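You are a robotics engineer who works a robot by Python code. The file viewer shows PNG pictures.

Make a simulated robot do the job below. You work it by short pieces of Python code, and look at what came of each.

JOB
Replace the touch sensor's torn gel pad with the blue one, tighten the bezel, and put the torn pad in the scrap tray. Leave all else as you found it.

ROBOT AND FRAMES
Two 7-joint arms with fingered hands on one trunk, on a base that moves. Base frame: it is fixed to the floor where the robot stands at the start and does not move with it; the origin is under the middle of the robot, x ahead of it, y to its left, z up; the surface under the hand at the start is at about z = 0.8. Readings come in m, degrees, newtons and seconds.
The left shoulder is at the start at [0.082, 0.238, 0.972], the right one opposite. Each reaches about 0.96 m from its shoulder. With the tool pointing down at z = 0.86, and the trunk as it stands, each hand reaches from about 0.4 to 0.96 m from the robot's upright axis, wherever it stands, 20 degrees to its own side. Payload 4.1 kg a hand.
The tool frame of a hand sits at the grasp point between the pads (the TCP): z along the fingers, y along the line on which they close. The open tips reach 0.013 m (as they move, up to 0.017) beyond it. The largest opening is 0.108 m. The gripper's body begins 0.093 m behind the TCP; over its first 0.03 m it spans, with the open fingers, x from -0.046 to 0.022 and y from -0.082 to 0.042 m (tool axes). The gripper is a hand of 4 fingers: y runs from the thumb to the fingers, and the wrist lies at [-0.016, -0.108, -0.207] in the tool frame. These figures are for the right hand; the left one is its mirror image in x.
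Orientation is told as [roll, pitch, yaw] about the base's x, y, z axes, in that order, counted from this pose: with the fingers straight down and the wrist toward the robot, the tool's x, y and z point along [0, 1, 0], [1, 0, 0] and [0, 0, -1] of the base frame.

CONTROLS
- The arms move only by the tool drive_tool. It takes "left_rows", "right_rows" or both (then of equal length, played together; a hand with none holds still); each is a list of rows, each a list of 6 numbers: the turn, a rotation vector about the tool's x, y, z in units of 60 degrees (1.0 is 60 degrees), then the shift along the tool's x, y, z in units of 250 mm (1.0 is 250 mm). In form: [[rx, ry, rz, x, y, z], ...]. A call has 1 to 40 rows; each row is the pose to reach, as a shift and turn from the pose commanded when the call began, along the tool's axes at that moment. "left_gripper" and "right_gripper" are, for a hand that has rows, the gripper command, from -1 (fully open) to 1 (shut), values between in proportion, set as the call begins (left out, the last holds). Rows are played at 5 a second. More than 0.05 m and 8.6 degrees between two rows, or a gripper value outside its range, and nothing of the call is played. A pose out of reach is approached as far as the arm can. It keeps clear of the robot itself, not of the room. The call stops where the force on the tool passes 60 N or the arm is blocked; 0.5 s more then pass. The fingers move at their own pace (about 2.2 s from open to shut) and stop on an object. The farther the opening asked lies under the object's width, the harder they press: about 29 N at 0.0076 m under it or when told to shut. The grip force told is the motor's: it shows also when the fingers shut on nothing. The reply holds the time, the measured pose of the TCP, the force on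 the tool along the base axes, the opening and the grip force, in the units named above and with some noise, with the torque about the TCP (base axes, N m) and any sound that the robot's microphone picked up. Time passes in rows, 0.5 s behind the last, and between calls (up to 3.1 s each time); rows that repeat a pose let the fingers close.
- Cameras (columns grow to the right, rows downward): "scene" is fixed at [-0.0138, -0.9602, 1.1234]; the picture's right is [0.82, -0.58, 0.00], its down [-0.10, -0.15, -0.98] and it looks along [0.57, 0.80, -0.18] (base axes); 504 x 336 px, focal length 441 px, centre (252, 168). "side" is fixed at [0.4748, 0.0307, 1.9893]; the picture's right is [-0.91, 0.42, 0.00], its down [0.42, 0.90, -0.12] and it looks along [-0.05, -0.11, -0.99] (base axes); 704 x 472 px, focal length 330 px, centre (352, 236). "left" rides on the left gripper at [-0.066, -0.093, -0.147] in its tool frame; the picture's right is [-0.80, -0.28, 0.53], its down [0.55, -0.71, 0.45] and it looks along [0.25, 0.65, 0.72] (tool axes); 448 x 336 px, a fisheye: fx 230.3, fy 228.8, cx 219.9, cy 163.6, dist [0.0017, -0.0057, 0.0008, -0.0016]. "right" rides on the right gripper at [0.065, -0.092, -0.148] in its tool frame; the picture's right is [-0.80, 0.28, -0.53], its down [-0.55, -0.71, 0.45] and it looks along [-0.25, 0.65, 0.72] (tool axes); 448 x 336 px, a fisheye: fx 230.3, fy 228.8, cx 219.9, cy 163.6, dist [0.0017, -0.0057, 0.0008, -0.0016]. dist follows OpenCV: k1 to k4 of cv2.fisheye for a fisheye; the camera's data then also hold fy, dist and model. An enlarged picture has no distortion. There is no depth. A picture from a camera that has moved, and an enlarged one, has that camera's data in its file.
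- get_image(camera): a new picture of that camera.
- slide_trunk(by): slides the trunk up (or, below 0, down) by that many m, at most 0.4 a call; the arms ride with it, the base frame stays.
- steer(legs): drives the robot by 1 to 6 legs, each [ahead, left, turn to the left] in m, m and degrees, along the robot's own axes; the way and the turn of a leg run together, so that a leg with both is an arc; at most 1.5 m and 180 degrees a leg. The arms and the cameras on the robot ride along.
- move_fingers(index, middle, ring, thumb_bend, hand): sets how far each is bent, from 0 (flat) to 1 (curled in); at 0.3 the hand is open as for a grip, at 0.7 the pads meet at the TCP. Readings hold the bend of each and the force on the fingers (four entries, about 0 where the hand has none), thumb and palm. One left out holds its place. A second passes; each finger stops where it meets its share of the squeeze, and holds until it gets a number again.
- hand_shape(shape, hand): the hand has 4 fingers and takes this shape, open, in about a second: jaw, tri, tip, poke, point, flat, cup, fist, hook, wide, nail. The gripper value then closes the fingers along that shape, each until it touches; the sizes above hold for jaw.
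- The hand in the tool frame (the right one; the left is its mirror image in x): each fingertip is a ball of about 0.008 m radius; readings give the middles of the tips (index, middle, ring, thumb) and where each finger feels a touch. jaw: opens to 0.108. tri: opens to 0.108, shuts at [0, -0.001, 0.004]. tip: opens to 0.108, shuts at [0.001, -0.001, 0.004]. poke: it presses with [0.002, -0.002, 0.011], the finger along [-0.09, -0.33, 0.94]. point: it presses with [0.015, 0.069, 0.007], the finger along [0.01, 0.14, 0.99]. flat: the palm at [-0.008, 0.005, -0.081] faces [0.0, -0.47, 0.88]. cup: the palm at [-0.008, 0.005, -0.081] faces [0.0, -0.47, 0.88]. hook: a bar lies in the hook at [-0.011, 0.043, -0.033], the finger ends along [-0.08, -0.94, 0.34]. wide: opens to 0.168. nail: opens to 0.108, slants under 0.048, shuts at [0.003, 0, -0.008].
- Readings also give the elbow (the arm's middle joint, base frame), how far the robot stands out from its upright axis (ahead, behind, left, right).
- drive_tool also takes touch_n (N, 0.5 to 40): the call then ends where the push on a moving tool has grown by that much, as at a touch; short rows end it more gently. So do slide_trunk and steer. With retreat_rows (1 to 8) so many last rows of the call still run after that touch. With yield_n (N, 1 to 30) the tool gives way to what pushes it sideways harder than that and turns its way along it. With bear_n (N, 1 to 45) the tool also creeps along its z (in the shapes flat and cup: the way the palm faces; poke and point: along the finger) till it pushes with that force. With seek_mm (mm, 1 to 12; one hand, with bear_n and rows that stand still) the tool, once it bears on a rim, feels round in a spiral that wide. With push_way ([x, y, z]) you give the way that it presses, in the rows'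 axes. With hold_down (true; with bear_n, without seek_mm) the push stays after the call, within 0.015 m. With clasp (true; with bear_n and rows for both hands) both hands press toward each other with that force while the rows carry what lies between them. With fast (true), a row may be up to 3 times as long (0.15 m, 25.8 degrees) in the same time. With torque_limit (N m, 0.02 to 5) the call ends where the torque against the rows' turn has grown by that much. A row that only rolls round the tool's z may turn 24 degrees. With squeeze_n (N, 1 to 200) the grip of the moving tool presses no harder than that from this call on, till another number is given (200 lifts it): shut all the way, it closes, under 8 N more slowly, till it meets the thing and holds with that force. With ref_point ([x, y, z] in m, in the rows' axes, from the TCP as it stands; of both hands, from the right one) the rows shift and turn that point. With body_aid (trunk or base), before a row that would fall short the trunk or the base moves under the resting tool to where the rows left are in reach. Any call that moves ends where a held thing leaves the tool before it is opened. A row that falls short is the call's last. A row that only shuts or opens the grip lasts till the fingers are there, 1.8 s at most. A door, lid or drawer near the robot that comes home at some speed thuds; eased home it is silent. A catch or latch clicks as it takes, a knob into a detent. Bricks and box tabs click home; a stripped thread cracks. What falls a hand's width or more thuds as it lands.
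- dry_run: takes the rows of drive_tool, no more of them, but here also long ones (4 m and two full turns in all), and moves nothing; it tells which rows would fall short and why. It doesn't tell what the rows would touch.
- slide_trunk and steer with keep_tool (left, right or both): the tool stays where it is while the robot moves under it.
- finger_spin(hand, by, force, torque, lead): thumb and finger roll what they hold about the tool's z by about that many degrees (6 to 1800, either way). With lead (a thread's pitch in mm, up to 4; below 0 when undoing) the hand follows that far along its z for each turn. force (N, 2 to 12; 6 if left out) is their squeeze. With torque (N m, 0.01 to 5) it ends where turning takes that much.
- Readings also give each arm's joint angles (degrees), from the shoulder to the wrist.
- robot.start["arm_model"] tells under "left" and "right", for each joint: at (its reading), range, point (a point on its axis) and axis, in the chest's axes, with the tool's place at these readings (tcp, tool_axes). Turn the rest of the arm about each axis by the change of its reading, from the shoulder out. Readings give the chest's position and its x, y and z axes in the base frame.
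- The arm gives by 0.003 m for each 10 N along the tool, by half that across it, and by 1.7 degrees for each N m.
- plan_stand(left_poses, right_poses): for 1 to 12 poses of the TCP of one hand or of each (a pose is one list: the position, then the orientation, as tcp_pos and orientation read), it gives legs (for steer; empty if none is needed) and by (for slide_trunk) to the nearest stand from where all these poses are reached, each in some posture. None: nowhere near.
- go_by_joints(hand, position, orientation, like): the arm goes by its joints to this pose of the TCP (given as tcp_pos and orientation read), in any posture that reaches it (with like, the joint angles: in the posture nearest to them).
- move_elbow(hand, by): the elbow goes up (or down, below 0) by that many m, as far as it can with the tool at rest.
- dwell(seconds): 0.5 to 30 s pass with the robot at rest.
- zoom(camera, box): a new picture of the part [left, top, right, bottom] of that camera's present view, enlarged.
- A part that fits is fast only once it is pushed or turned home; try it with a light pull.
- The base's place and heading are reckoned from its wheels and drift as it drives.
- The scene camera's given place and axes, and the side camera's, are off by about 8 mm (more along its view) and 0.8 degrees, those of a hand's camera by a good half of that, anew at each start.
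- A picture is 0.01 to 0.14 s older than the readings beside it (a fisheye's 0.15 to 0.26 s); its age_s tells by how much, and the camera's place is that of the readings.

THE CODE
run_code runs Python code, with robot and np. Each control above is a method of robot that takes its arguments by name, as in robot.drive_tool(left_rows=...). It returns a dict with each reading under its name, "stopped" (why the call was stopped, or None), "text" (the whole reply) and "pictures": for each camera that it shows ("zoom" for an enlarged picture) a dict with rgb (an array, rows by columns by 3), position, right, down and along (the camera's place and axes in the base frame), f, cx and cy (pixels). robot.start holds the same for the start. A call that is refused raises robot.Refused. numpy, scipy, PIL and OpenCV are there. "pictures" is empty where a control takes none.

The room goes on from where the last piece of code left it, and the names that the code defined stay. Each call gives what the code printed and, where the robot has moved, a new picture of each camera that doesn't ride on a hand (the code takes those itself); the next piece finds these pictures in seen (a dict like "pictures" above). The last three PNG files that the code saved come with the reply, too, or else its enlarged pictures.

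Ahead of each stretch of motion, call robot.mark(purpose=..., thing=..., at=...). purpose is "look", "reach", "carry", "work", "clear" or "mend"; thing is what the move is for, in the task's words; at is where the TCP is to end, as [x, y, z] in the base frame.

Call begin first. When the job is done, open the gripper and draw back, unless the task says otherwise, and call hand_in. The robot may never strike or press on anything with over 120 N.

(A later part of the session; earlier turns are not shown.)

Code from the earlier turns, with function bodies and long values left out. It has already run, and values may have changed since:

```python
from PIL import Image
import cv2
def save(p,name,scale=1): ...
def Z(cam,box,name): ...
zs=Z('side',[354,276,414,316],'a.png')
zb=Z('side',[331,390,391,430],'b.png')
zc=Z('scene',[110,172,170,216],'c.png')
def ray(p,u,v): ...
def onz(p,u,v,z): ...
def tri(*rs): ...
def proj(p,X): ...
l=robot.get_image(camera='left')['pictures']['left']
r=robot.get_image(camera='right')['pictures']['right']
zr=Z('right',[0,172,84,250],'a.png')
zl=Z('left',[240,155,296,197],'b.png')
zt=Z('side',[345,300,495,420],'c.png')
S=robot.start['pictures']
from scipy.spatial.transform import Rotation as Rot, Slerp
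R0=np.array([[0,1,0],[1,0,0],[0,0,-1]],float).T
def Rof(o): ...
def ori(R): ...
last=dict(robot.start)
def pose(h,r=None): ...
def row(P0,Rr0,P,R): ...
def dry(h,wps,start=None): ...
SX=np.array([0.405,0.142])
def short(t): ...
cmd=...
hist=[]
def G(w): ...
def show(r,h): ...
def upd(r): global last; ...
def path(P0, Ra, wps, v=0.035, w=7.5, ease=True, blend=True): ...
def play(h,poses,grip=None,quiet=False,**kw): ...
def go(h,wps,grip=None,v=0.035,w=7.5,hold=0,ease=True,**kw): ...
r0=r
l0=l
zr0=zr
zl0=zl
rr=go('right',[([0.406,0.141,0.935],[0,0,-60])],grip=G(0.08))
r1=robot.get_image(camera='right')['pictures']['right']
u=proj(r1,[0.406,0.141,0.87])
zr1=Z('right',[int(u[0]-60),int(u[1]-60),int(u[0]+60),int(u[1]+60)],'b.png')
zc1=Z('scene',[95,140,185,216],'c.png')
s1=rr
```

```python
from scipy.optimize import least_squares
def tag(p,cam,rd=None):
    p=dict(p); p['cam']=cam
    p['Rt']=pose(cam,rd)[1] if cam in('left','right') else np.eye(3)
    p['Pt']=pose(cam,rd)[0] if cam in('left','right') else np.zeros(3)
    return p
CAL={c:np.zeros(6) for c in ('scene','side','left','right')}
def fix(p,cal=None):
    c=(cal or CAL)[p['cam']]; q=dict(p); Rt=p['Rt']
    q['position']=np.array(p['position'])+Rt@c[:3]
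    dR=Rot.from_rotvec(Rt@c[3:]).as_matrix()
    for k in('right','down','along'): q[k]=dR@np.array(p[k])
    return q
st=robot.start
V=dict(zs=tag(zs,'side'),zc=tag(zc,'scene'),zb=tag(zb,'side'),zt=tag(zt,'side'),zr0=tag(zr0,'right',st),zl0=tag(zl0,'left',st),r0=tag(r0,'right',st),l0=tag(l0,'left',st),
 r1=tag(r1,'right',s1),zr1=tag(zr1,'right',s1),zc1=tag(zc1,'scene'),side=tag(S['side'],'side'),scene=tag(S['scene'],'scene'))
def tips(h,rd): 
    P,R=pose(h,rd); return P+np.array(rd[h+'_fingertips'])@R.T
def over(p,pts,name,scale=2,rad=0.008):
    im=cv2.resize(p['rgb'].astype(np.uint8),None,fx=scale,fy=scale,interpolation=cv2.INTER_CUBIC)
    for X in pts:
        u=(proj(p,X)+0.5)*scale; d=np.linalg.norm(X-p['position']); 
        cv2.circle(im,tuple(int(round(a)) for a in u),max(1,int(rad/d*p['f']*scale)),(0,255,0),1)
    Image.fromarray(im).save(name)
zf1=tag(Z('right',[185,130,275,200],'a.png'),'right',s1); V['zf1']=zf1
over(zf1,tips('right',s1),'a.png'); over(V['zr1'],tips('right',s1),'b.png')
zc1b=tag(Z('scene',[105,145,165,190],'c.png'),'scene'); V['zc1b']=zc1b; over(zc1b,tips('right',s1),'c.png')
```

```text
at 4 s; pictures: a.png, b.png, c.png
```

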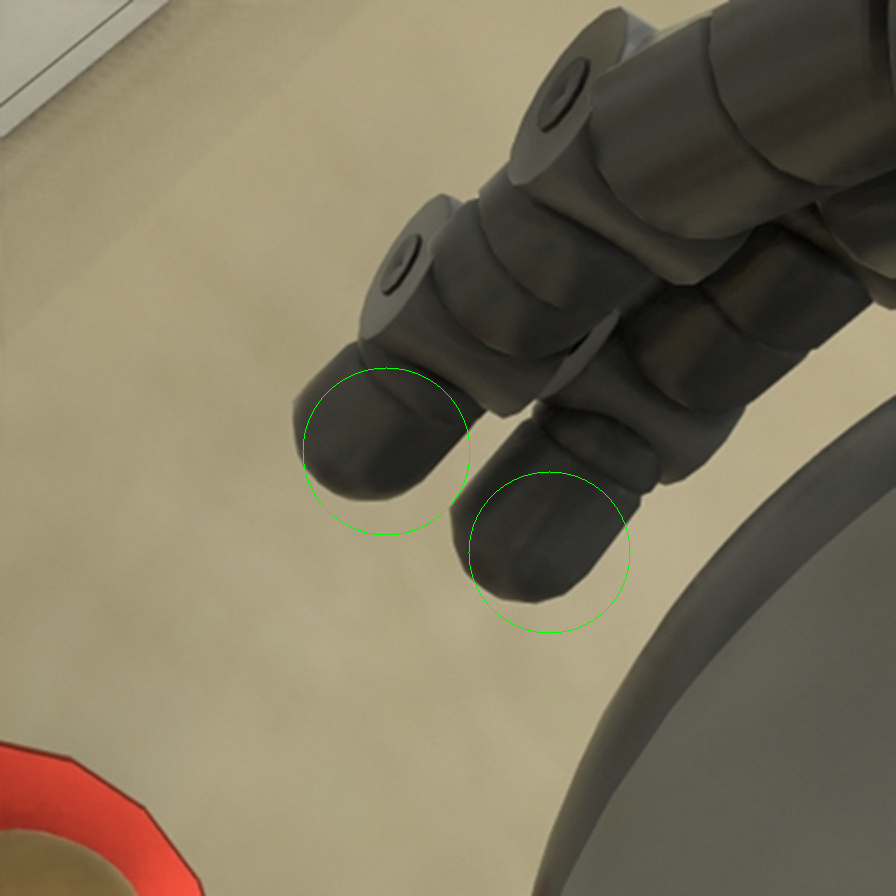

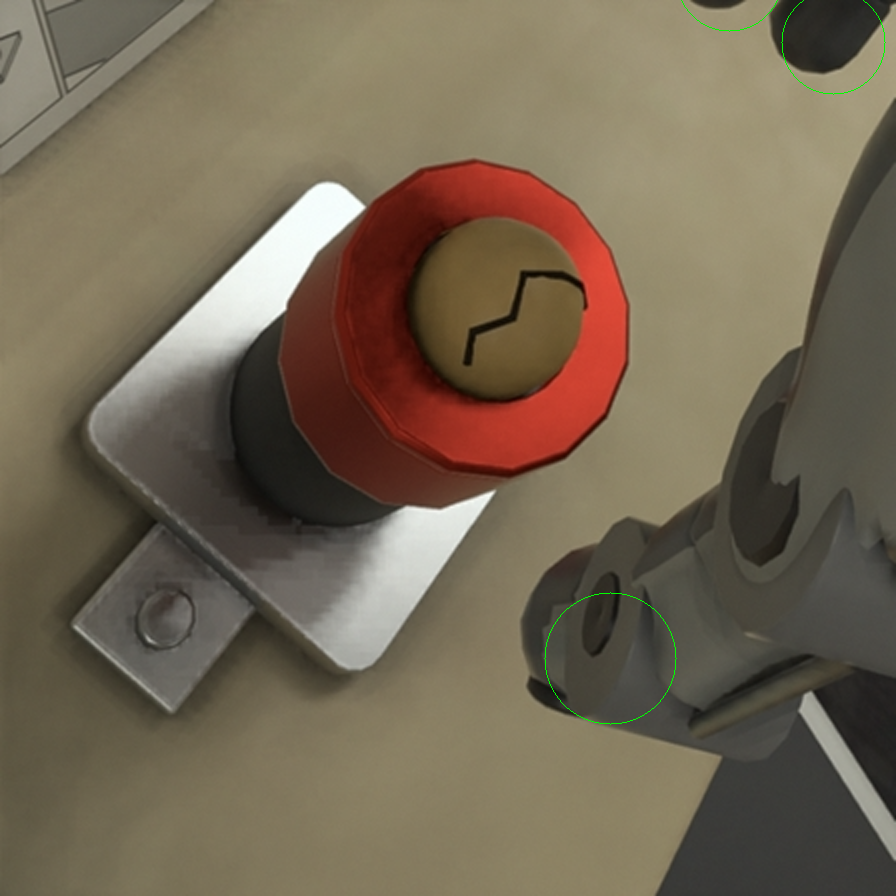

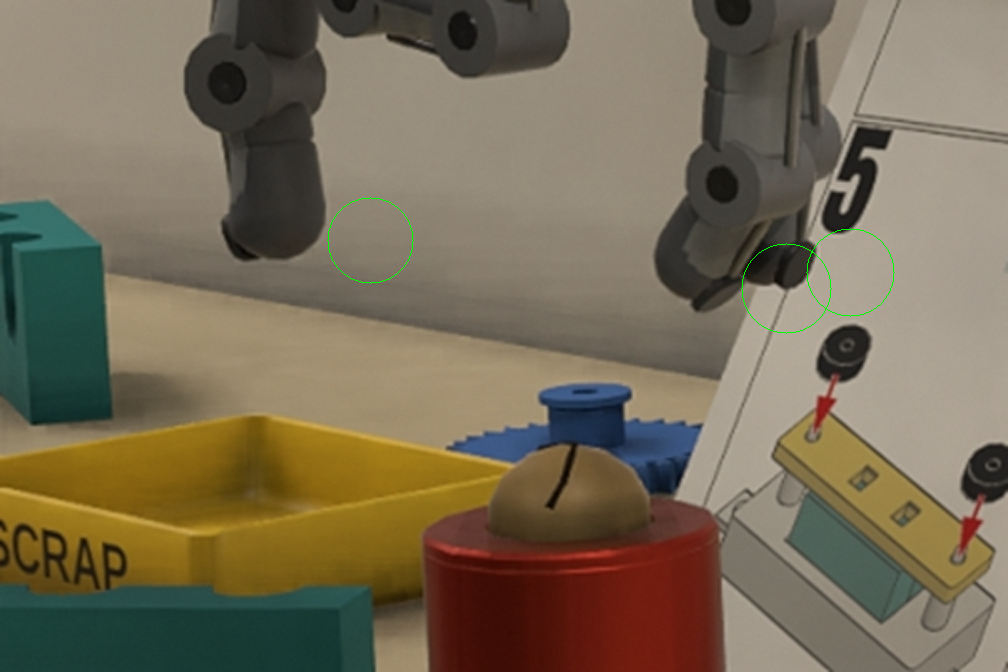

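```python
T1=tips('right',s1)
known=[('zf1',(372/2,421/2),T1[0],3),('zf1',(529/2,524/2),T1[1],3),('zr1',(588/2,630/2),T1[3],5),
       ('zc1b',(278/2,214/2),T1[3],3),('zc1b',(700/2,256/2),T1[1],4)]
obs={ 'crk1':[('zs',(367,268),2),('zr0',(119,153),1.5),('zr1',(262,137),1.5)],
 'crk2':[('zs',(390,277),2),('zr0',(90,156),1.5),('zr1',(257,159),1.5)],
 'crk0':[('zs',(378,212),2),('zr0',(133,193),1.5),('zr1',(292,153),2),('zc1b',(551/2,507/2),2),('zc',(238,53),2)],
 'bez':[('zs',(367,259),2),('zc',(249,66),2),('zr1',(240,157.5),3),('zc1b',(570/2,527/2),3)],
 'bolt1':[('zs',(241,123),2),('zc',(344,284),2),('zr0',(301,227),1.5)],
 'bolt2':[('zs',(448,363),2),('zc',(174,241),2),('zr1',(83,309),2)],
 'tab2a':[('zs',(497,362),2),('zr1',(86,356),2)],
 'tab2b':[('zs',(444,414),2),('zr1',(37,312),2),('zr0',(7,209),2)],
 'cardTL':[('side',(353,389),1),('l0',(304,29),1),('scene',(172,104),1)],
 'cardTR':[('side',(254,269),1),('scene',(287,108),1),('r0',(290,83),1)],
 'cardBL':[('zt',(217,131),3),('l0',(407,194),1),('r1',(63,243),1)],
 'cardBR':[('scene',(252,221),1),('r0',(201.5,221.5),1),('r1',(230,99),1.5)],
 'blue':[('zb',(350,250),3),('zl0',(207,222),2)],
 'gearb':[('l0',(239,227.5),1),('zc1b',(586/2,392/2),2)],
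 'gearw':[('l0',(319.5,177),1),('zt',(152,310),1.5)],
 'yh1':[('l0',(366.5,268),0.7),('zt',(339.5,233),1)],
 'yh2':[('l0',(308,322.5),0.7),('zt',(437,346),1)],
}
def BA(known,obs,verbose=True):
    cams=list(CAL); names=list(obs)
    X0=[tri(*[ray(fix(V[v]),*uv) for v,uv,_ in obs[n]])[0] for n in names]
    def res(x):
        cal={c:x[6*i:6*i+6] for i,c in enumerate(cams)}; out=[]
        for c in cams:
            s=(0.006,0.009) if c in('scene','side') else (0.003,0.005)
            out+=list(cal[c][:3]/s[0])+list(cal[c][3:]/s[1])
        F={}
        def f(v):
            if v not in F:F[v]=fix(V[v],cal)
            return F[v]
        for v,uv,X,s in known: out+=list((proj(f(v),X)-uv)/s)
        for j,n in enumerate(names):
            X=x[24+3*j:27+3*j]
            for v,uv,s in obs[n]: out+=list((proj(f(v),X)-uv)/s)
        return np.array(out)
    x0=np.concatenate([np.concatenate([CAL[c] for c in cams]),np.ravel(X0)])
    so=least_squares(res,x0,loss='soft_l1',x_scale=0.005)
    for i,c in enumerate(cams): CAL[c]=so.x[6*i:6*i+6].copy()
    cov=np.linalg.inv(so.jac.T@so.jac); sd=np.sqrt(np.diag(cov))
    PT={n:so.x[24+3*j:27+3*j] for j,n in enumerate(names)}
    if verbose:
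        for c in cams: print(c,(CAL[c][:3]*1000).round(1),np.degrees(CAL[c][3:]).round(2))
        for j,n in enumerate(names): print(n,PT[n].round(4),(sd[24+3*j:27+3*j]*1000).round(1),[(v,(proj(fix(V[v]),PT[n])-uv).round(1).tolist()) for v,uv,_ in obs[n]])
        for v,uv,X,s in known: print(v,(proj(fix(V[v]),X)-uv).round(1))
    return PT
PT=BA(known,obs)
```

```text
scene [ 0.5 -3.7  0.1] [-0.2   0.36 -0.69]
side [ 3.8 -1.3 -5.5] [-0.18 -0.23  0.12]
left [ 1.4 -2.8 -2. ] [0.05 0.16 0.01]
right [-0.8 -3.1 -2.6] [-0.05  0.17  0.41]
crk1 [0.4156 0.1384 0.8917] [0.6 1.  1.3] [('zs', [-0.7, -1.7]), ('zr0', [-0.6, -0.3]), ('zr1', [-0.4, -0.0])]
crk2 [0.411  0.1436 0.8913] [0.6 1.  1.3] [('zs', [-0.6, -0.4]), ('zr0', [-0.5, 0.2]), ('zr1', [-0.3, -0.3])]
crk0 [0.4061 0.1269 0.8838] [0.6 1.1 1.2] [('zs', [-1.1, 0.2]), ('zr0', [-0.7, 0.4]), ('zr1', [0.1, -1.0]), ('zc1b', [-0.1, 0.2]), ('zc', [-0.2, 0.3])]
bez [0.4139 0.1384 0.8763] [0.7 1.2 1.3] [('zs', [-0.3, 1.1]), ('zc', [-1.1, -0.1]), ('zr1', [3.3, -1.7]), ('zc1b', [0.3, 2.5])]
bolt1 [0.4265 0.0926 0.8062] [0.8 1.2 1.5] [('zs', [0.4, -0.7]), ('zc', [0.5, 0.2]), ('zr0', [-0.4, -0.7])]
bolt2 [0.4007 0.183  0.8059] [0.8 1.1 1.5] [('zs', [0.5, 0.2]), ('zc', [1.0, 0.1]), ('zr1', [0.3, 0.3])]
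tab2a [0.3872 0.189  0.8037] [0.9 1.2 2.9] [('zs', [0.0, -0.0]), ('zr1', [-0.0, -0.0])]
tab2b [0.4081 0.1959 0.8078] [1.  1.2 3.8] [('zs', [1.5, 0.6]), ('zr1', [1.8, 2.4]), ('zr0', [29.7, -47.8])]
cardTL [0.6003 0.3014 1.0662] [4.8 2.9 3.2] [('side', [2.0, 0.3]), ('l0', [0.1, -0.2]), ('scene', [1.8, 0.4])]
cardTR [ 0.7195 -0.1025  1.0658] [3.3 1.8 2.4] [('side', [0.9, 0.3]), ('scene', [0.5, 0.5]), ('r0', [0.4, -0.2])]
cardBL [0.4609 0.2563 0.8091] [1.6 1.4 7.2] [('zt', [0.4, 2.5]), ('l0', [-0.0, 0.3]), ('r1', [0.4, -0.3])]
cardBR [ 0.5777 -0.1438  0.8067] [2.5 2.3 3.1] [('scene', [-0.0, -0.4]), ('r0', [0.3, 0.5]), ('r1', [-2.4, 0.1])]
blue [0.6462 0.4498 0.808 ] [2.6 2.5 4.9] [('zb', [-0.0, -1.3]), ('zl0', [-0.6, 0.0])]
gearb [0.5746 0.5387 0.8204] [2.3 3.5 3. ] [('l0', [-0.0, -0.2]), ('zc1b', [-0.2, 0.1])]
gearw [0.576  0.3648 0.8177] [2.2 2.3 6. ] [('l0', [0.8, 0.1]), ('zt', [-0.2, 0.6])]
yh1 [0.4008 0.3765 0.8108] [1.6 2.2 6.6] [('l0', [0.1, 0.1]), ('zt', [-0.2, 0.1])]
yh2 [0.3671 0.4899 0.8256] [ 2.8  6.1 16.7] [('l0', [-0.0, -0.0]), ('zt', [0.0, -0.0])]
zf1 [-2.  4.]
zf1 [0.2 1.6]
zr1 [ 7.5 -3. ]
zc1b [-0.4 -5.2]
zc1b [-2.4 -3.5]
at 4 s; pictures: none, as the robot has not moved
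```

```python
C=np.array([0.4137,0.138])
robot.mark(purpose='reach',thing='bezel',at=[0.4143,0.1383,0.868])
rr=go('right',[([0.4143,0.1383,0.905],[0,0,-60]),([0.4143,0.1383,0.868],[0,0,-60])],v=0.02,quiet=True)
rr=play('right',[cmd['right']],grip=1.0)
print(tips('right',rr).round(4))
r2=tag(robot.get_image(camera='right')['pictures']['right'],'right',rr)
zr2=tag(Z('right',[150,140,290,280],'a.png'),'right',rr)
zc2=tag(Z('scene',[105,165,175,215],'b.png'),'scene'); s2=rr
```

```text
t 7.4 stopped: None
   tcp_pos [0.4142, 0.1371, 0.8699]
   orientation [-0.1, -0.4, -59.9]
   wrist_force [0.3, -0.6, 0.2]
   wrist_torque [-0.03, -0.02, 0.02]
   gripper_width 0.0442
   gripper_force 29.0
   finger forces [7.4, 6.7, 0.1, 0.0, 13.2, 0.0]
   fingertips [[0.0092, 0.0295, 0.0052], [-0.0099, 0.0287, 0.0036], [-0.0271, -0.0082, -0.0609], [-0.0025, -0.0323, 0.0024]]
   joint angles [133.4, 9.7, -99.0, 86.5, -64.3, 95.6, -29.9]
   elbow [0.3609, -0.0745, 1.2225]
   > left_mean force: [0.01, 0.04, 0.01]
   > right_mean force: [0.04, -0.17, -0.12]
   > right_touch: [[0.0084, 0.0245, 0.0051], [-0.0079, 0.0225, 0.0043], -, [-0.0024, -0.0272, 0.0035]]
   > right joints allow a turn about the tool's z of: [0.0, -140.0]
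[[0.437  0.1162 0.8649]
 [0.42   0.1073 0.8665]
 [0.3865 0.131  0.9308]
 [0.3958 0.1638 0.8673]]
at 7 s; pictures: scene, side, a.png, b.png
```

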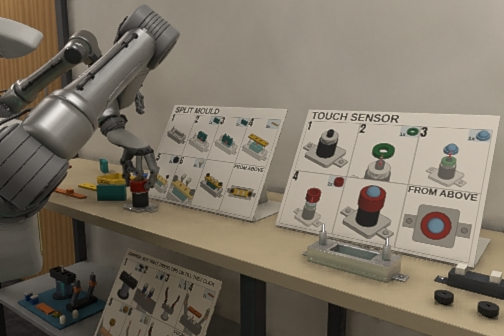

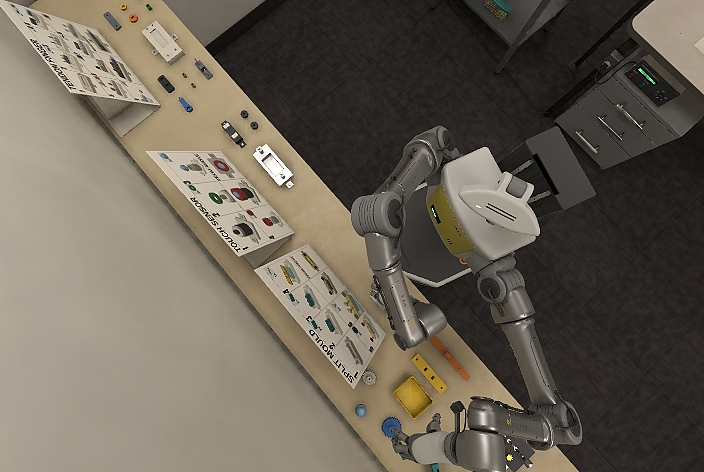

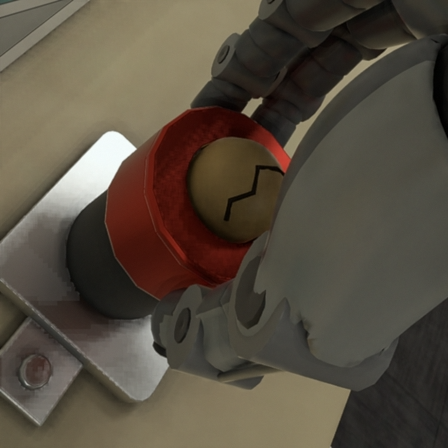

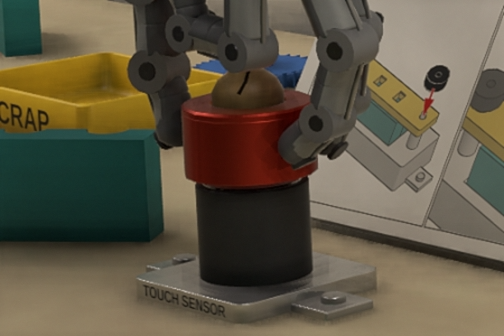

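```python
def turn(y0,y1,z0,z1,step=15,xy=None,h='right',ease=True,**kw):
    xy=cmd[h][0][:2] if xy is None else xy
    n=int(np.ceil(abs(y1-y0)/step))
    if ease and n>2:
        sp=np.ones(n+1); sp[0]=0.5; sp[-1]=0.5
    else: sp=np.ones(n)
    s=np.cumsum(sp)/sp.sum()
    ps=[(np.array([*xy,z0+(z1-z0)*t]),Rof([0,0,y0+(y1-y0)*t])) for t in s]
    return play(h,ps,**kw)
robot.mark(purpose='work',thing='bezel',at=[0.4143,0.1383,0.868])
rr=turn(-60,-45,0.868,0.868,step=2.5,ease=False,torque_limit=0.35)
zr3=tag(Z('right',[150,140,290,280],'a.png'),'right',rr)
```

```text
t 9.1 stopped: None
   tcp_pos [0.4141, 0.137, 0.87]
   orientation [0.0, -0.2, -44.8]
   wrist_force [-0.3, -3.9, -0.2]
   wrist_torque [-0.02, 0.0, -0.04]
   gripper_width 0.038
   gripper_force 28.8
   finger forces [15.2, 15.2, 0.0, 0.1, 28.1, 0.1]
   fingertips [[0.0101, 0.0278, 0.0034], [-0.0086, 0.0276, 0.0041], [-0.0271, -0.0044, -0.0705], [-0.0036, -0.0323, 0.0031]]
   joint angles [133.6, 12.3, -96.5, 92.4, -71.7, 91.3, -38.4]
   elbow [0.3643, -0.0902, 1.2334]
   > right_touch: [[0.0086, 0.0237, 0.0043], [-0.0076, 0.0236, 0.004], -, [-0.0022, -0.0266, 0.0031]]
   > right joints allow a turn about the tool's z of: [20.0, -130.0]
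at 9 s; pictures: scene, side, a.png
```

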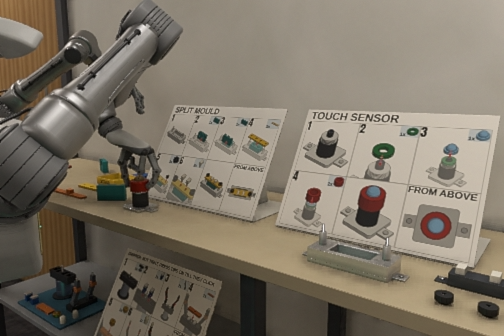

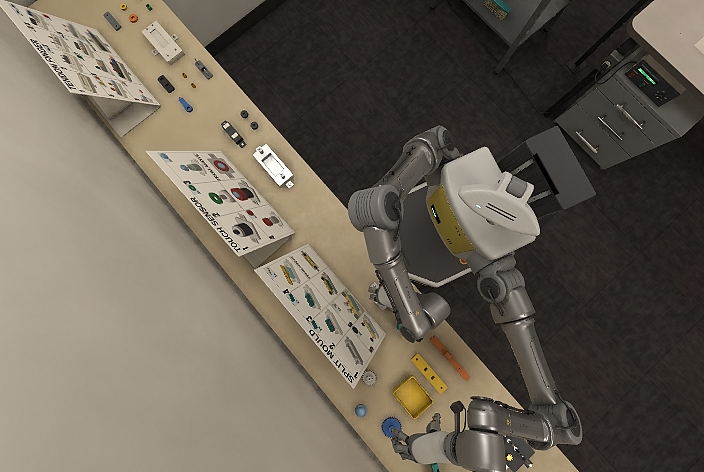

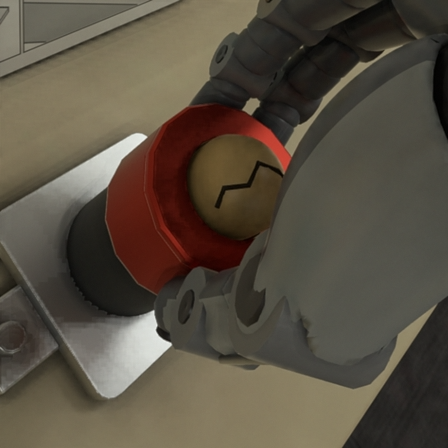

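```python
rr=turn(-45,75,0.868,0.8688,step=15,xy=np.array([0.4143,0.138]),torque_limit=0.6)
zr4=tag(Z('right',[150,140,290,280],'a.png'),'right',rr); s4=rr
zc4=tag(Z('scene',[105,165,175,215],'b.png'),'scene')
print(tips('right',rr).round(4))
```

```text
t 11.5 stopped: None
   tcp_pos [0.4144, 0.1383, 0.8702]
   orientation [-0.4, -0.3, 75.3]
   wrist_force [2.8, 1.3, 0.5]
   wrist_torque [-0.03, 0.02, -0.04]
   gripper_width 0.0379
   gripper_force 29.1
   finger forces [14.6, 15.1, 0.0, 0.1, 27.8, 0.0]
   fingertips [[0.0101, 0.0278, 0.0034], [-0.0086, 0.0276, 0.0041], [-0.0271, -0.0044, -0.0705], [-0.0036, -0.0323, 0.0031]]
   joint angles [109.6, 38.0, -84.0, 109.7, -83.3, 43.0, -156.9]
   elbow [0.436, -0.2935, 1.1492]
   > right_touch: [[0.0083, 0.0238, 0.0032], [-0.0064, 0.0237, 0.0045], -, [-0.0016, -0.0273, 0.0031]]
   > right joints allow a turn about the tool's z of: [130.0, -10.0]
[[0.4117 0.1678 0.8669]
 [0.4298 0.1628 0.8663]
 [0.4389 0.1269 0.9409]
 [0.4097 0.1062 0.867 ]]
at 12 s; pictures: scene, side, a.png, b.png
```

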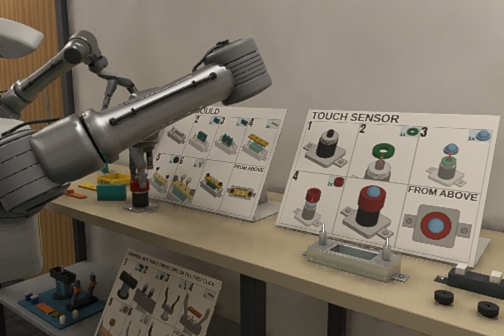

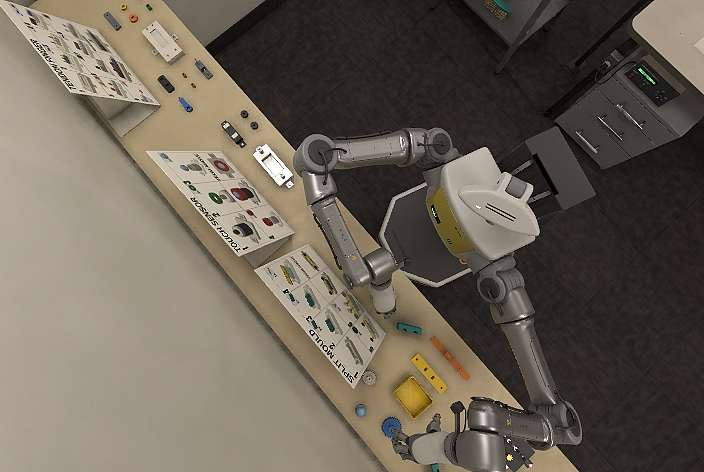

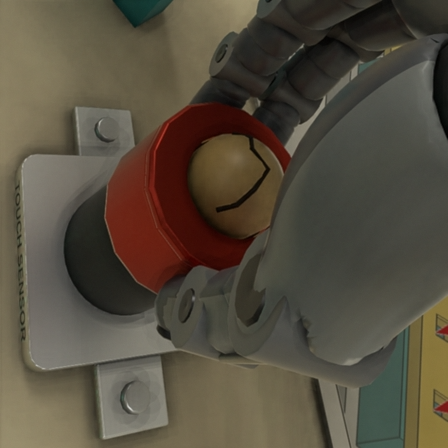

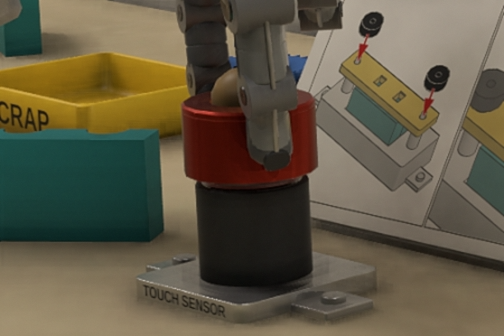

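```python
def bezel_low(p,cols=range(192,225)):
    a=p['rgb'].astype(float); red=(a[...,0]-a[...,1])/(a.sum(2)+20)
    out=[]
    for c in cols:
        col=red[140:200,c]; th=(np.median(col[:15])+np.median(col[-5:]))/2
        i=np.where(col>th)[0].max(); out.append(140+i+(col[i]-th)/(col[i]-col[i+1]))
    return np.mean(out)
mmpx=(np.array([0.414,0.138,0.85])-zc2['position'])@zc2['along']/zc2['f']*1000/0.98
print(mmpx,bezel_low(zc2),bezel_low(zc4),(bezel_low(zc2)-bezel_low(zc4))*mmpx)
XY=np.array([0.4143,0.138])
def windback(y0,y1,z1,w=0.066,h='right'):
    P,R=cmd[h]
    n=int(np.ceil(abs(y1-y0)/21)); sp=np.ones(n+1); sp[0]=0.5; sp[-1]=0.5; s=np.cumsum(sp)/sp.sum()
    ps=[(P,R)]+[(np.array([*XY,P[2]+(z1-P[2])*t]),Rof([0,0,y0+(y1-y0)*t])) for t in s]
    return play(h,ps,grip=G(w),quiet=True)
def stroke(y0,y1,z0,z1,step=18,h='right',**kw):
    P,R=cmd[h]
    n=int(np.ceil(abs(y1-y0)/step)); sp=np.ones(n+1); sp[0]=0.5; sp[-1]=0.5; s=np.cumsum(sp)/sp.sum()
    ps=[(P,R)]+[(np.array([*XY,z0+(z1-z0)*t]),Rof([0,0,y0+(y1-y0)*t])) for t in s]
    return play(h,ps,grip=1.0,**kw)
rr=windback(75,-60,0.869); show(rr,'right')
zc5=tag(Z('scene',[105,165,175,215],'a.png'),'scene'); print(bezel_low(zc5))
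rr=stroke(-60,75,0.869,0.8715,squeeze_n=15,torque_limit=0.6)
zc6=tag(Z('scene',[105,165,175,215],'b.png'),'scene'); print(bezel_low(zc6),(bezel_low(zc2)-bezel_low(zc6))*mmpx)
zr6=tag(Z('right',[150,140,290,280],'c.png'),'right',rr)
```

```text
0.4041451871057951 184.21408568798836 181.59981660473872 1.0565442677948207
t 14.8 stopped: None
   tcp_pos [0.4145, 0.1378, 0.8694]
   orientation [-0.2, -0.1, -60.2]
   wrist_force [1.4, -0.4, 0.2]
   wrist_torque [0.0, 0.02, 0.01]
   gripper_width 0.0657
   gripper_force 0.2
   finger forces [0.0, 0.0, 0.1, 0.0, 0.0, 0.1]
   fingertips [[0.0097, 0.0414, 0.004], [-0.0096, 0.0401, 0.004], [-0.0266, -0.0083, -0.0597], [-0.0035, -0.0405, 0.0025]]
   joint angles [133.8, 9.9, -99.3, 86.6, -63.6, 95.3, -30.1]
   elbow [0.3632, -0.0773, 1.227]
   > right joints allow a turn about the tool's z of: [0.0, -140.0]
181.67804339360242
t 18.3 stopped: None
   tcp_pos [0.415, 0.1371, 0.8715]
   orientation [-0.3, -0.2, 75.1]
   wrist_force [2.5, 1.5, -2.5]
   wrist_torque [0.0, -0.02, -0.03]
   gripper_width 0.0438
   gripper_force 15.3
   finger forces [7.4, 7.0, 0.0, 0.0, 12.6, 0.0]
   fingertips [[0.0101, 0.0302, 0.0042], [-0.0102, 0.0295, 0.0043], [-0.0274, -0.0054, -0.0705], [-0.0029, -0.0307, 0.0027]]
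   joint angles [110.0, 38.1, -84.3, 109.8, -82.8, 42.9, -156.9]
   elbow [0.4355, -0.2934, 1.1548]
   > right_touch: [[0.0078, 0.0248, 0.0041], [-0.0079, 0.0248, 0.0046], -, [-0.002, -0.025, 0.0035]]
   > right joints allow a turn about the tool's z of: [120.0, -10.0]
180.05575949448644 1.6805675175197625
at 18 s; pictures: scene, side, a.png, b.png, c.png
```

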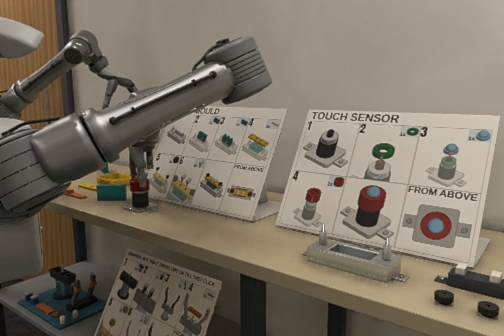

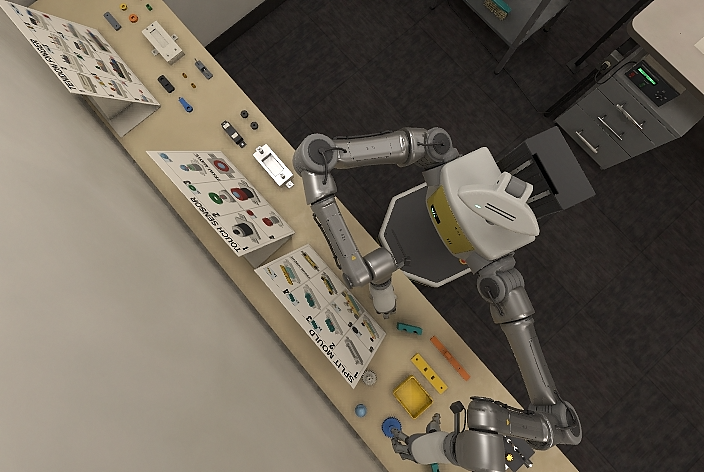

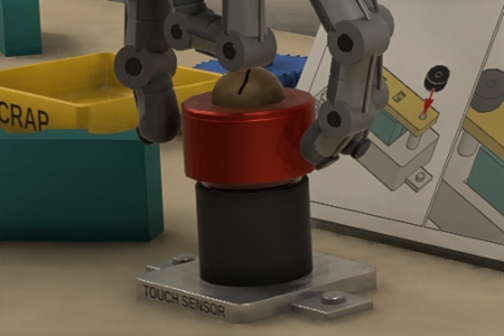

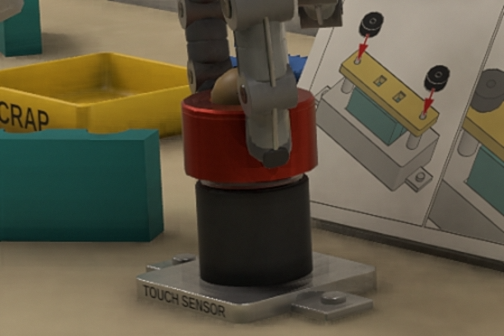

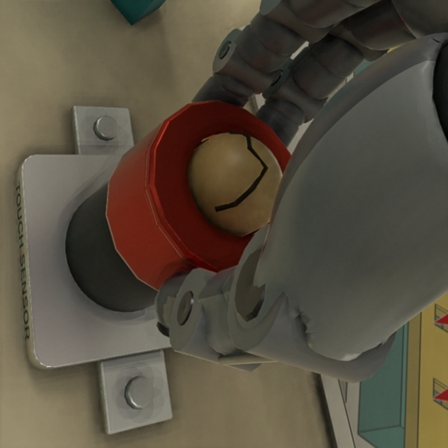

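```python
total=270; base_low=bezel_low(zc2); rise=1.68
log=[]
for k in range(4):
    z0=0.868+rise/1000
    rr=windback(75,-60,z0)
    rr=stroke(-60,75,z0,z0+0.0030,torque_limit=0.6,quiet=True)
    total+=135
    zz=tag(Z('scene',[105,165,175,215],'b.png'),'scene'); new=(base_low-bezel_low(zz))*mmpx
    print(total,rr['stopped'],rr['right_tcp_pos'],rr['right_wrist_force'],rr['right_wrist_torque'],'rise',round(new,2),[l for l in rr['text'].split('\n') if 'sound' in l or 'heard' in l])
    d=new-rise; rise=new
    if rr['stopped'] or rr['right_wrist_force'][2]>-1.5 or d>1.5: break
show(rr,'right')
zr7=tag(Z('right',[150,140,290,280],'c.png'),'right',rr)
```

```text
405 None [0.4164, 0.1397, 0.8714] [2.1, 3.2, -2.6] [0.1, -0.02, -0.05] rise 2.3 []
540 None [0.4149, 0.1387, 0.8723] [3.2, 5.3, -4.1] [0.09, -0.05, -0.06] rise 3.38 []
675 None [0.4147, 0.1384, 0.873] [1.7, 3.8, -4.3] [0.02, 0.01, -0.03] rise 3.92 []
810 None [0.4165, 0.1394, 0.8741] [1.9, 2.5, -1.7] [0.02, 0.0, -0.06] rise 4.55 []
t 47.4 stopped: None
   tcp_pos [0.4165, 0.1394, 0.8741]
   orientation [-0.4, -0.4, 75.3]
   wrist_force [1.9, 2.5, -1.7]
   wrist_torque [0.02, 0.0, -0.06]
   gripper_width 0.0431
   gripper_force 15.6
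   finger forces [8.9, 7.7, 0.0, 0.1, 12.8, 0.1]
   fingertips [[0.0099, 0.0287, 0.0051], [-0.0085, 0.0289, 0.0044], [-0.0273, -0.0036, -0.0697], [-0.0031, -0.0318, 0.0027]]
   joint angles [109.0, 38.2, -82.5, 109.6, -83.1, 44.4, -157.2]
   elbow [0.4388, -0.2968, 1.1424]
   > right_touch: [[0.0093, 0.024, 0.0048], [-0.0079, 0.0237, 0.0037], -, [-0.0019, -0.0259, 0.004]]
   > right joints allow a turn about the tool's z of: [130.0, -10.0]
at 47 s; pictures: scene, side, b.png, c.png
```

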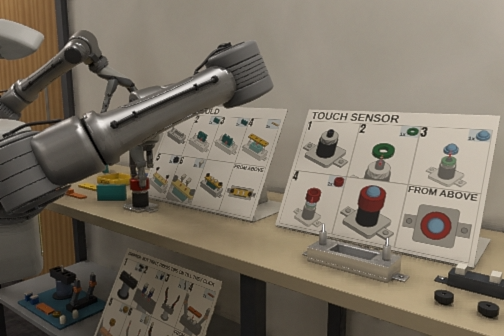

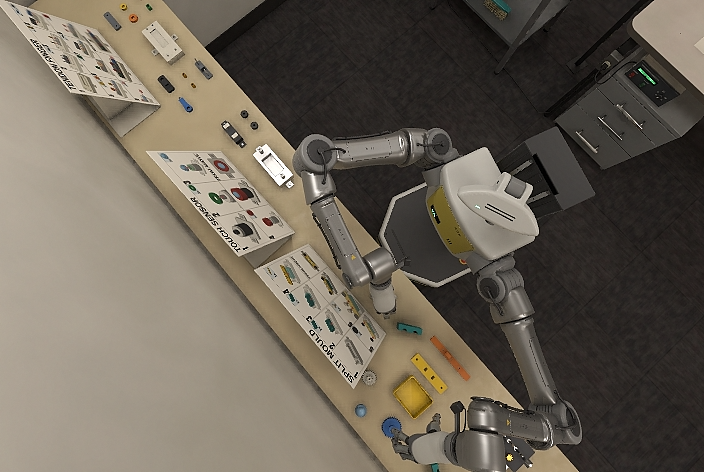

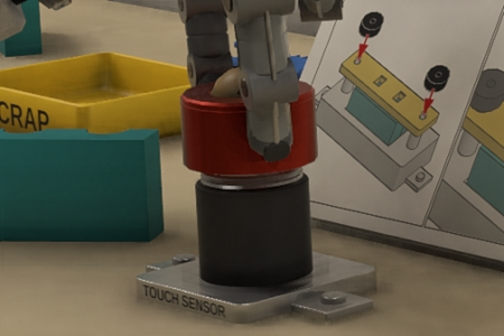

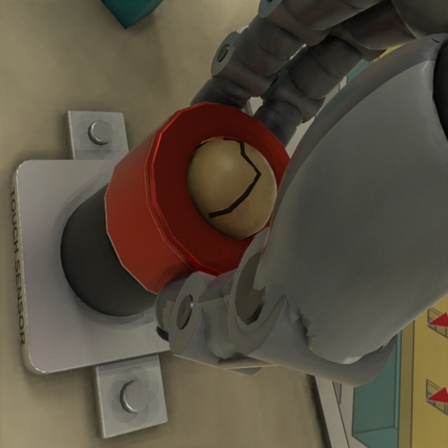

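```python
XY=np.array([0.4146,0.1384])
for k in range(4):
    z0=0.868+rise/1000
    rr=windback(75,-60,z0)
    rr=stroke(-60,75,z0,z0+0.0032,torque_limit=0.6,quiet=True)
    total+=135
    zz=tag(Z('scene',[105,165,175,215],'b.png'),'scene'); new=(base_low-bezel_low(zz))*mmpx
    print(total,rr['stopped'],rr['right_tcp_pos'],rr['right_wrist_force'],rr['right_wrist_torque'],'rise',round(new,2),[l for l in rr['text'].split('\n') if 'sound' in l or 'heard' in l])
    d=new-rise; rise=new
    if rr['stopped'] or rr['right_wrist_force'][2]>-1.2 or d>1.4: break
show(rr,'right')
zr7=tag(Z('right',[150,140,290,280],'c.png'),'right',rr)
```

```text
945 None [0.4152, 0.1389, 0.8749] [1.1, 3.9, -4.9] [0.02, 0.0, -0.04] rise 5.57 []
1080 None [0.4145, 0.1391, 0.876] [1.7, 2.2, -2.7] [0.06, 0.01, -0.05] rise 6.04 []
1215 None [0.4144, 0.1374, 0.8779] [1.4, 1.5, -0.8] [0.04, 0.0, 0.01] rise 9.64 []
t 69.3 stopped: None
   tcp_pos [0.4144, 0.1374, 0.8779]
   orientation [-0.1, 0.2, 75.2]
   wrist_force [1.4, 1.5, -0.8]
   wrist_torque [0.04, 0.0, 0.01]
   gripper_width 0.0434
   gripper_force 15.3
   finger forces [8.5, 7.8, 0.0, 0.1, 13.5, 0.1]
   fingertips [[0.0102, 0.0284, 0.0041], [-0.009, 0.0286, 0.0039], [-0.028, -0.0039, -0.071], [-0.0035, -0.0322, 0.0027]]
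   joint angles [109.3, 38.2, -82.3, 109.1, -81.7, 45.1, -157.9]
   elbow [0.4352, -0.2955, 1.1434]
   > right_touch: [[0.0098, 0.0245, 0.0039], [-0.0084, 0.0237, 0.0041], -, [-0.0018, -0.0275, 0.0025]]
   > right joints allow a turn about the tool's z of: [130.0, -10.0]
at 69 s; pictures: scene, side, b.png, c.png
```

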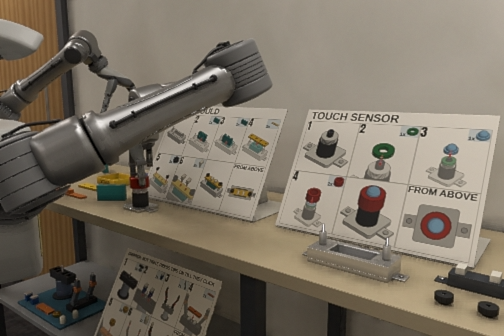

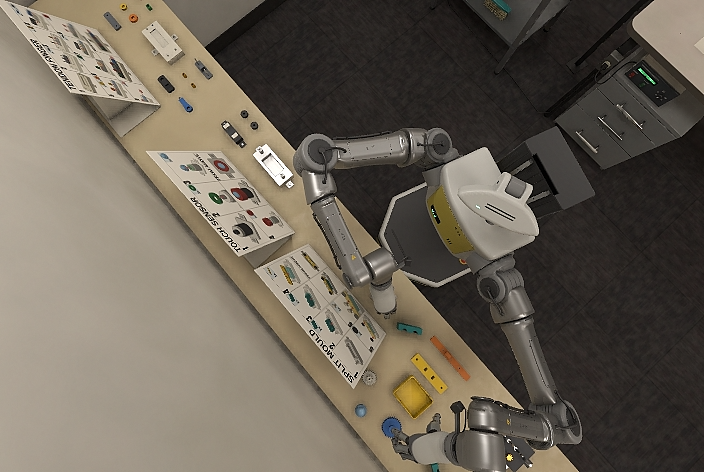

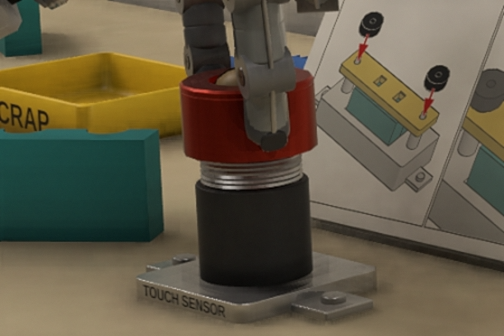

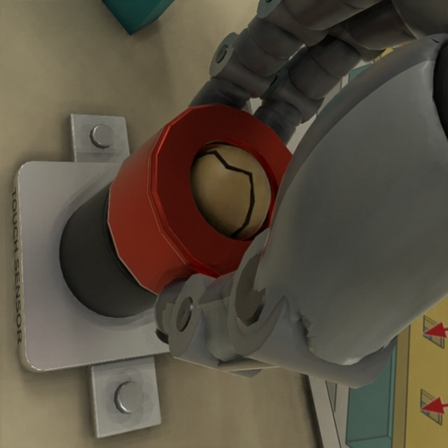

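```python
s_free=rr; z_free=zr7; cmd_free=cmd['right']; zc_free=zz
robot.mark(purpose='carry',thing='bezel',at=[0.4148,0.1386,0.928])
rr=go('right',[([0.4148,0.1386,0.928],[0,0,75])],v=0.007)
zc8=tag(Z('scene',[105,155,185,215],'a.png'),'scene')
zr8=tag(Z('right',[120,140,290,310],'b.png'),'right',rr); s8=rr
zc9=tag(Z('scene',[120,170,160,200],'c.png'),'scene')
```

```text
t 71.6 stopped: None
   tcp_pos [0.4143, 0.1383, 0.9274]
   orientation [0.1, 0.3, 74.9]
   wrist_force [-0.7, 0.0, -1.4]
   wrist_torque [-0.05, 0.04, -0.02]
   gripper_width 0.043
   gripper_force 15.4
   finger forces [8.1, 6.9, 0.0, 0.0, 14.3, 0.0]
   fingertips [[0.0102, 0.0284, 0.0041], [-0.009, 0.0286, 0.0039], [-0.028, -0.0039, -0.071], [-0.003, -0.0336, 0.0029]]
   joint angles [111.4, 39.6, -78.1, 106.3, -75.4, 49.9, -161.7]
   elbow [0.4269, -0.2991, 1.1614]
   > right_touch: [[0.008, 0.0232, 0.0037], [-0.0079, 0.0222, 0.0042], -, [-0.003, -0.027, 0.003]]
   > right joints allow a turn about the tool's z of: [130.0, -10.0]
at 72 s; pictures: scene, side, a.png, b.png, c.png
```

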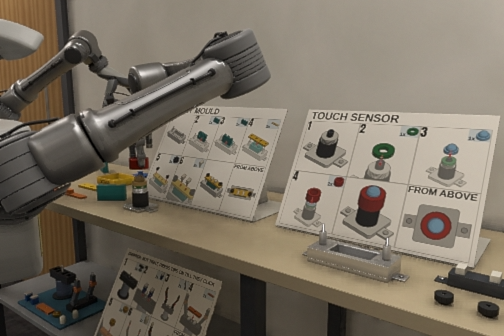

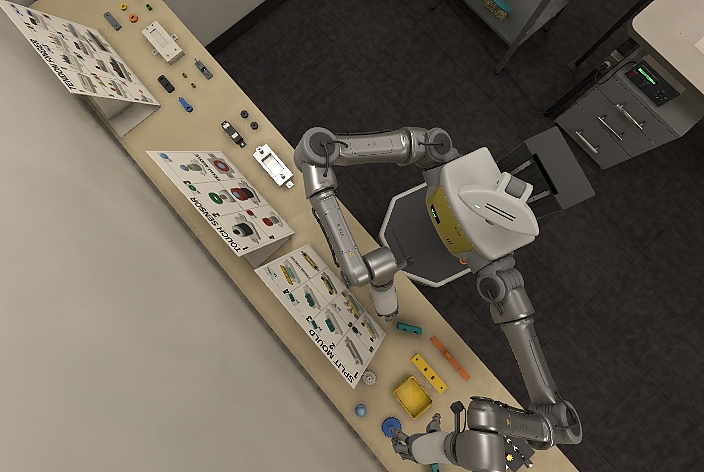

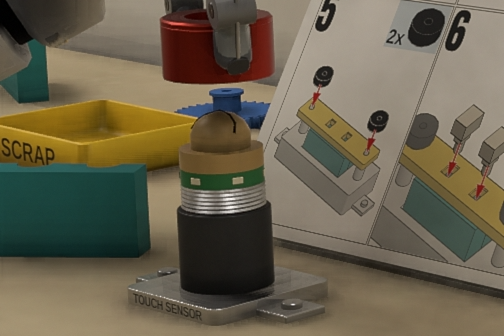

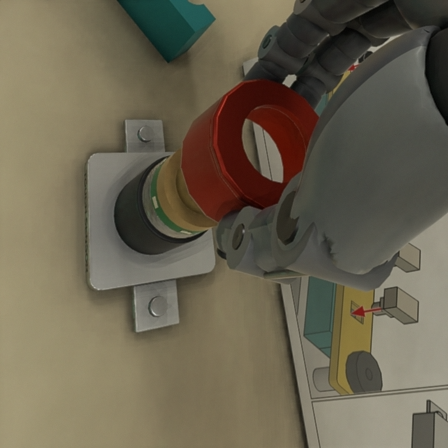

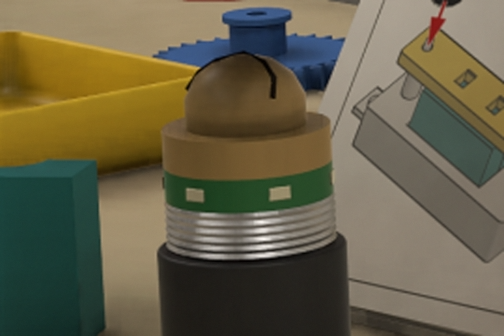

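```python
def two(pl,pr):
    n=max(len(pl),len(pr)); pl=pl+[pl[-1]]*(n-len(pl)); pr=pr+[pr[-1]]*(n-len(pr))
    return pl,pr
def play2(pl,pr,gl=None,gr=None,dry=False,**kw):
    pl,pr=two(pl,pr)
    a=dict(left_rows=[row(*cmd['left'],p,R) for p,R in pl],right_rows=[row(*cmd['right'],p,R) for p,R in pr])
    if dry: return robot.dry_run(**a)['text']
    if gl is not None:a['left_gripper']=gl
    if gr is not None:a['right_gripper']=gr
    r=upd(robot.drive_tool(**a,**kw))
    for h,ps in(('left',pl),('right',pr)):
        cmd[h]=pose(h,r) if r['stopped'] else (np.array(ps[-1][0]),ps[-1][1])
    return r
def W(l): return [(np.array(p,float),Rof(o)) for p,o in l]
PARK=([0.43,-0.10,0.95],[0,0,45])
pr=path(*cmd['right'],W([PARK]))
pl=path(*cmd['left'],W([([0.44,0.34,1.0],[0,0,-55]),([0.414,0.139,0.935],[0,0,-90])]))
print(len(pl),len(pr)); print(play2(pl,pr,dry=True))
V['zc9']=zc9
for n,uv in dict(dometop=(245,54),flangetopL=(162,129),flangetopR=(331,124),flangefront_top=(247,147),flangefront_bot=(248,181),ring_bot=(250,212)).items():
    o,d=ray(fix(zc9),*uv); 
    nrm=np.array([d[0],d[1],0]);nrm/=np.linalg.norm(nrm)
    c=np.array([0.414,0.138,0])-(0.0195*nrm if 'front' in n or 'ring' in n else 0)
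    t=((c-o)@nrm)/(d@nrm); print(n,(o+t*d).round(4))
```

```text
16 9
every row is in reach
left fingertips at the last pose, as now bent (base frame): [[0.403, 0.078, 0.932], [0.422, 0.077, 0.932], [0.44, 0.077, 0.936], [0.419, 0.2, 0.934]]
right fingertips at the last pose, as now bent (base frame): [[0.442, -0.073, 0.947], [0.456, -0.087, 0.947], [0.447, -0.123, 1.022], [0.409, -0.126, 0.948]]
dometop [0.4143 0.1379 0.892 ]
flangetopL [0.3957 0.1447 0.8752]
flangetopR [0.4319 0.1307 0.8741]
flangefront_top [0.4067 0.1199 0.8738]
flangefront_bot [0.4065 0.12   0.8657]
ring_bot [0.4066 0.1199 0.8583]
at 72 s; pictures: scene, side
```

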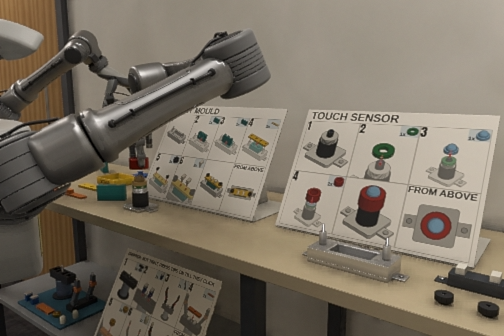

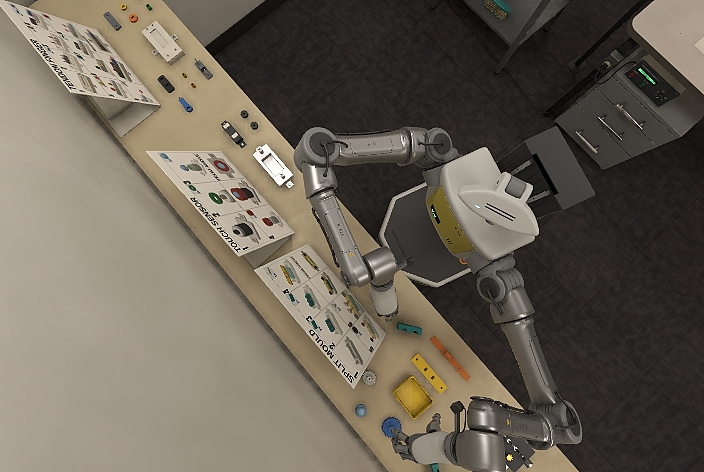

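```python
robot.mark(purpose='reach',thing='torn gel pad',at=[0.414,0.139,0.935])
rr=upd(robot.hand_shape(shape='tri',hand='left'))
rr=play2(pl,pr,gl=G(0.062)); show(rr,'left'); show(rr,'right'); s10=rr
l1=tag(robot.get_image(camera='left')['pictures']['left'],'left',rr); V['l1']=l1
zl1=tag(Z('left',[170,140,320,290],'a.png'),'left',rr); V['zl1']=zl1
over(fix(zl1),list(tips('left',rr))+[np.array([0.414,0.138,0.878])],'a.png')
zc10=tag(Z('scene',[110,148,180,200],'b.png'),'scene'); V['zc10']=zc10
over(fix(zc10),list(tips('left',rr))+[np.array([0.414,0.138,0.878])],'b.png')
r10=tag(robot.get_image(camera='right')['pictures']['right'],'right',rr); save(r10,'c.png',2)
```

```text
t 77.0 stopped: None
   tcp_pos [0.4128, 0.1386, 0.9352]
   orientation [-0.2, 0.2, -90.0]
   wrist_force [-0.1, -0.3, 1.0]
   wrist_torque [0.02, -0.03, 0.0]
   gripper_width 0.0609
   gripper_force 0.0
   finger forces [0.0, 0.0, 0.0, 0.0, 0.1, 0.1]
   fingertips [[-0.0085, 0.0381, 0.004], [0.0103, 0.0392, 0.0037], [0.0272, -0.0074, -0.0601], [0.0045, -0.0391, 0.0032]]
   joint angles [58.8, 57.2, -10.9, 138.2, 116.4, -90.7, 4.5]
   elbow [0.3595, 0.5032, 0.929]
   > right_touch: [[0.0093, 0.0233, 0.004], [-0.0083, 0.0226, 0.0044], -, [-0.0021, -0.0272, 0.003]]
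   > left joints allow a turn about the tool's z of: [190.0, -10.0]
   > right joints allow a turn about the tool's z of: [350.0, -10.0]
t 77.0 stopped: None
   tcp_pos [0.4306, -0.101, 0.9511]
   orientation [-0.1, 0.2, 45.1]
   wrist_force [0.2, 0.2, -0.3]
   wrist_torque [-0.02, -0.03, 0.01]
   gripper_width 0.0431
   gripper_force 15.3
   finger forces [8.4, 6.8, 0.0, 0.1, 14.4, 0.0]
   fingertips [[0.0102, 0.0284, 0.0041], [-0.009, 0.0286, 0.0039], [-0.028, -0.0039, -0.071], [-0.003, -0.0336, 0.0029]]
   joint angles [112.0, 78.2, -81.7, 127.0, -77.1, 56.1, -148.4]
   elbow [0.2869, -0.513, 1.1722]
   > right_touch: [[0.0093, 0.0233, 0.004], [-0.0083, 0.0226, 0.0044], -, [-0.0021, -0.0272, 0.003]]
   > left joints allow a turn about the tool's z of: [190.0, -10.0]
   > right joints allow a turn about the tool's z of: [350.0, -10.0]
at 77 s; pictures: scene, side, a.png, b.png, c.png
```

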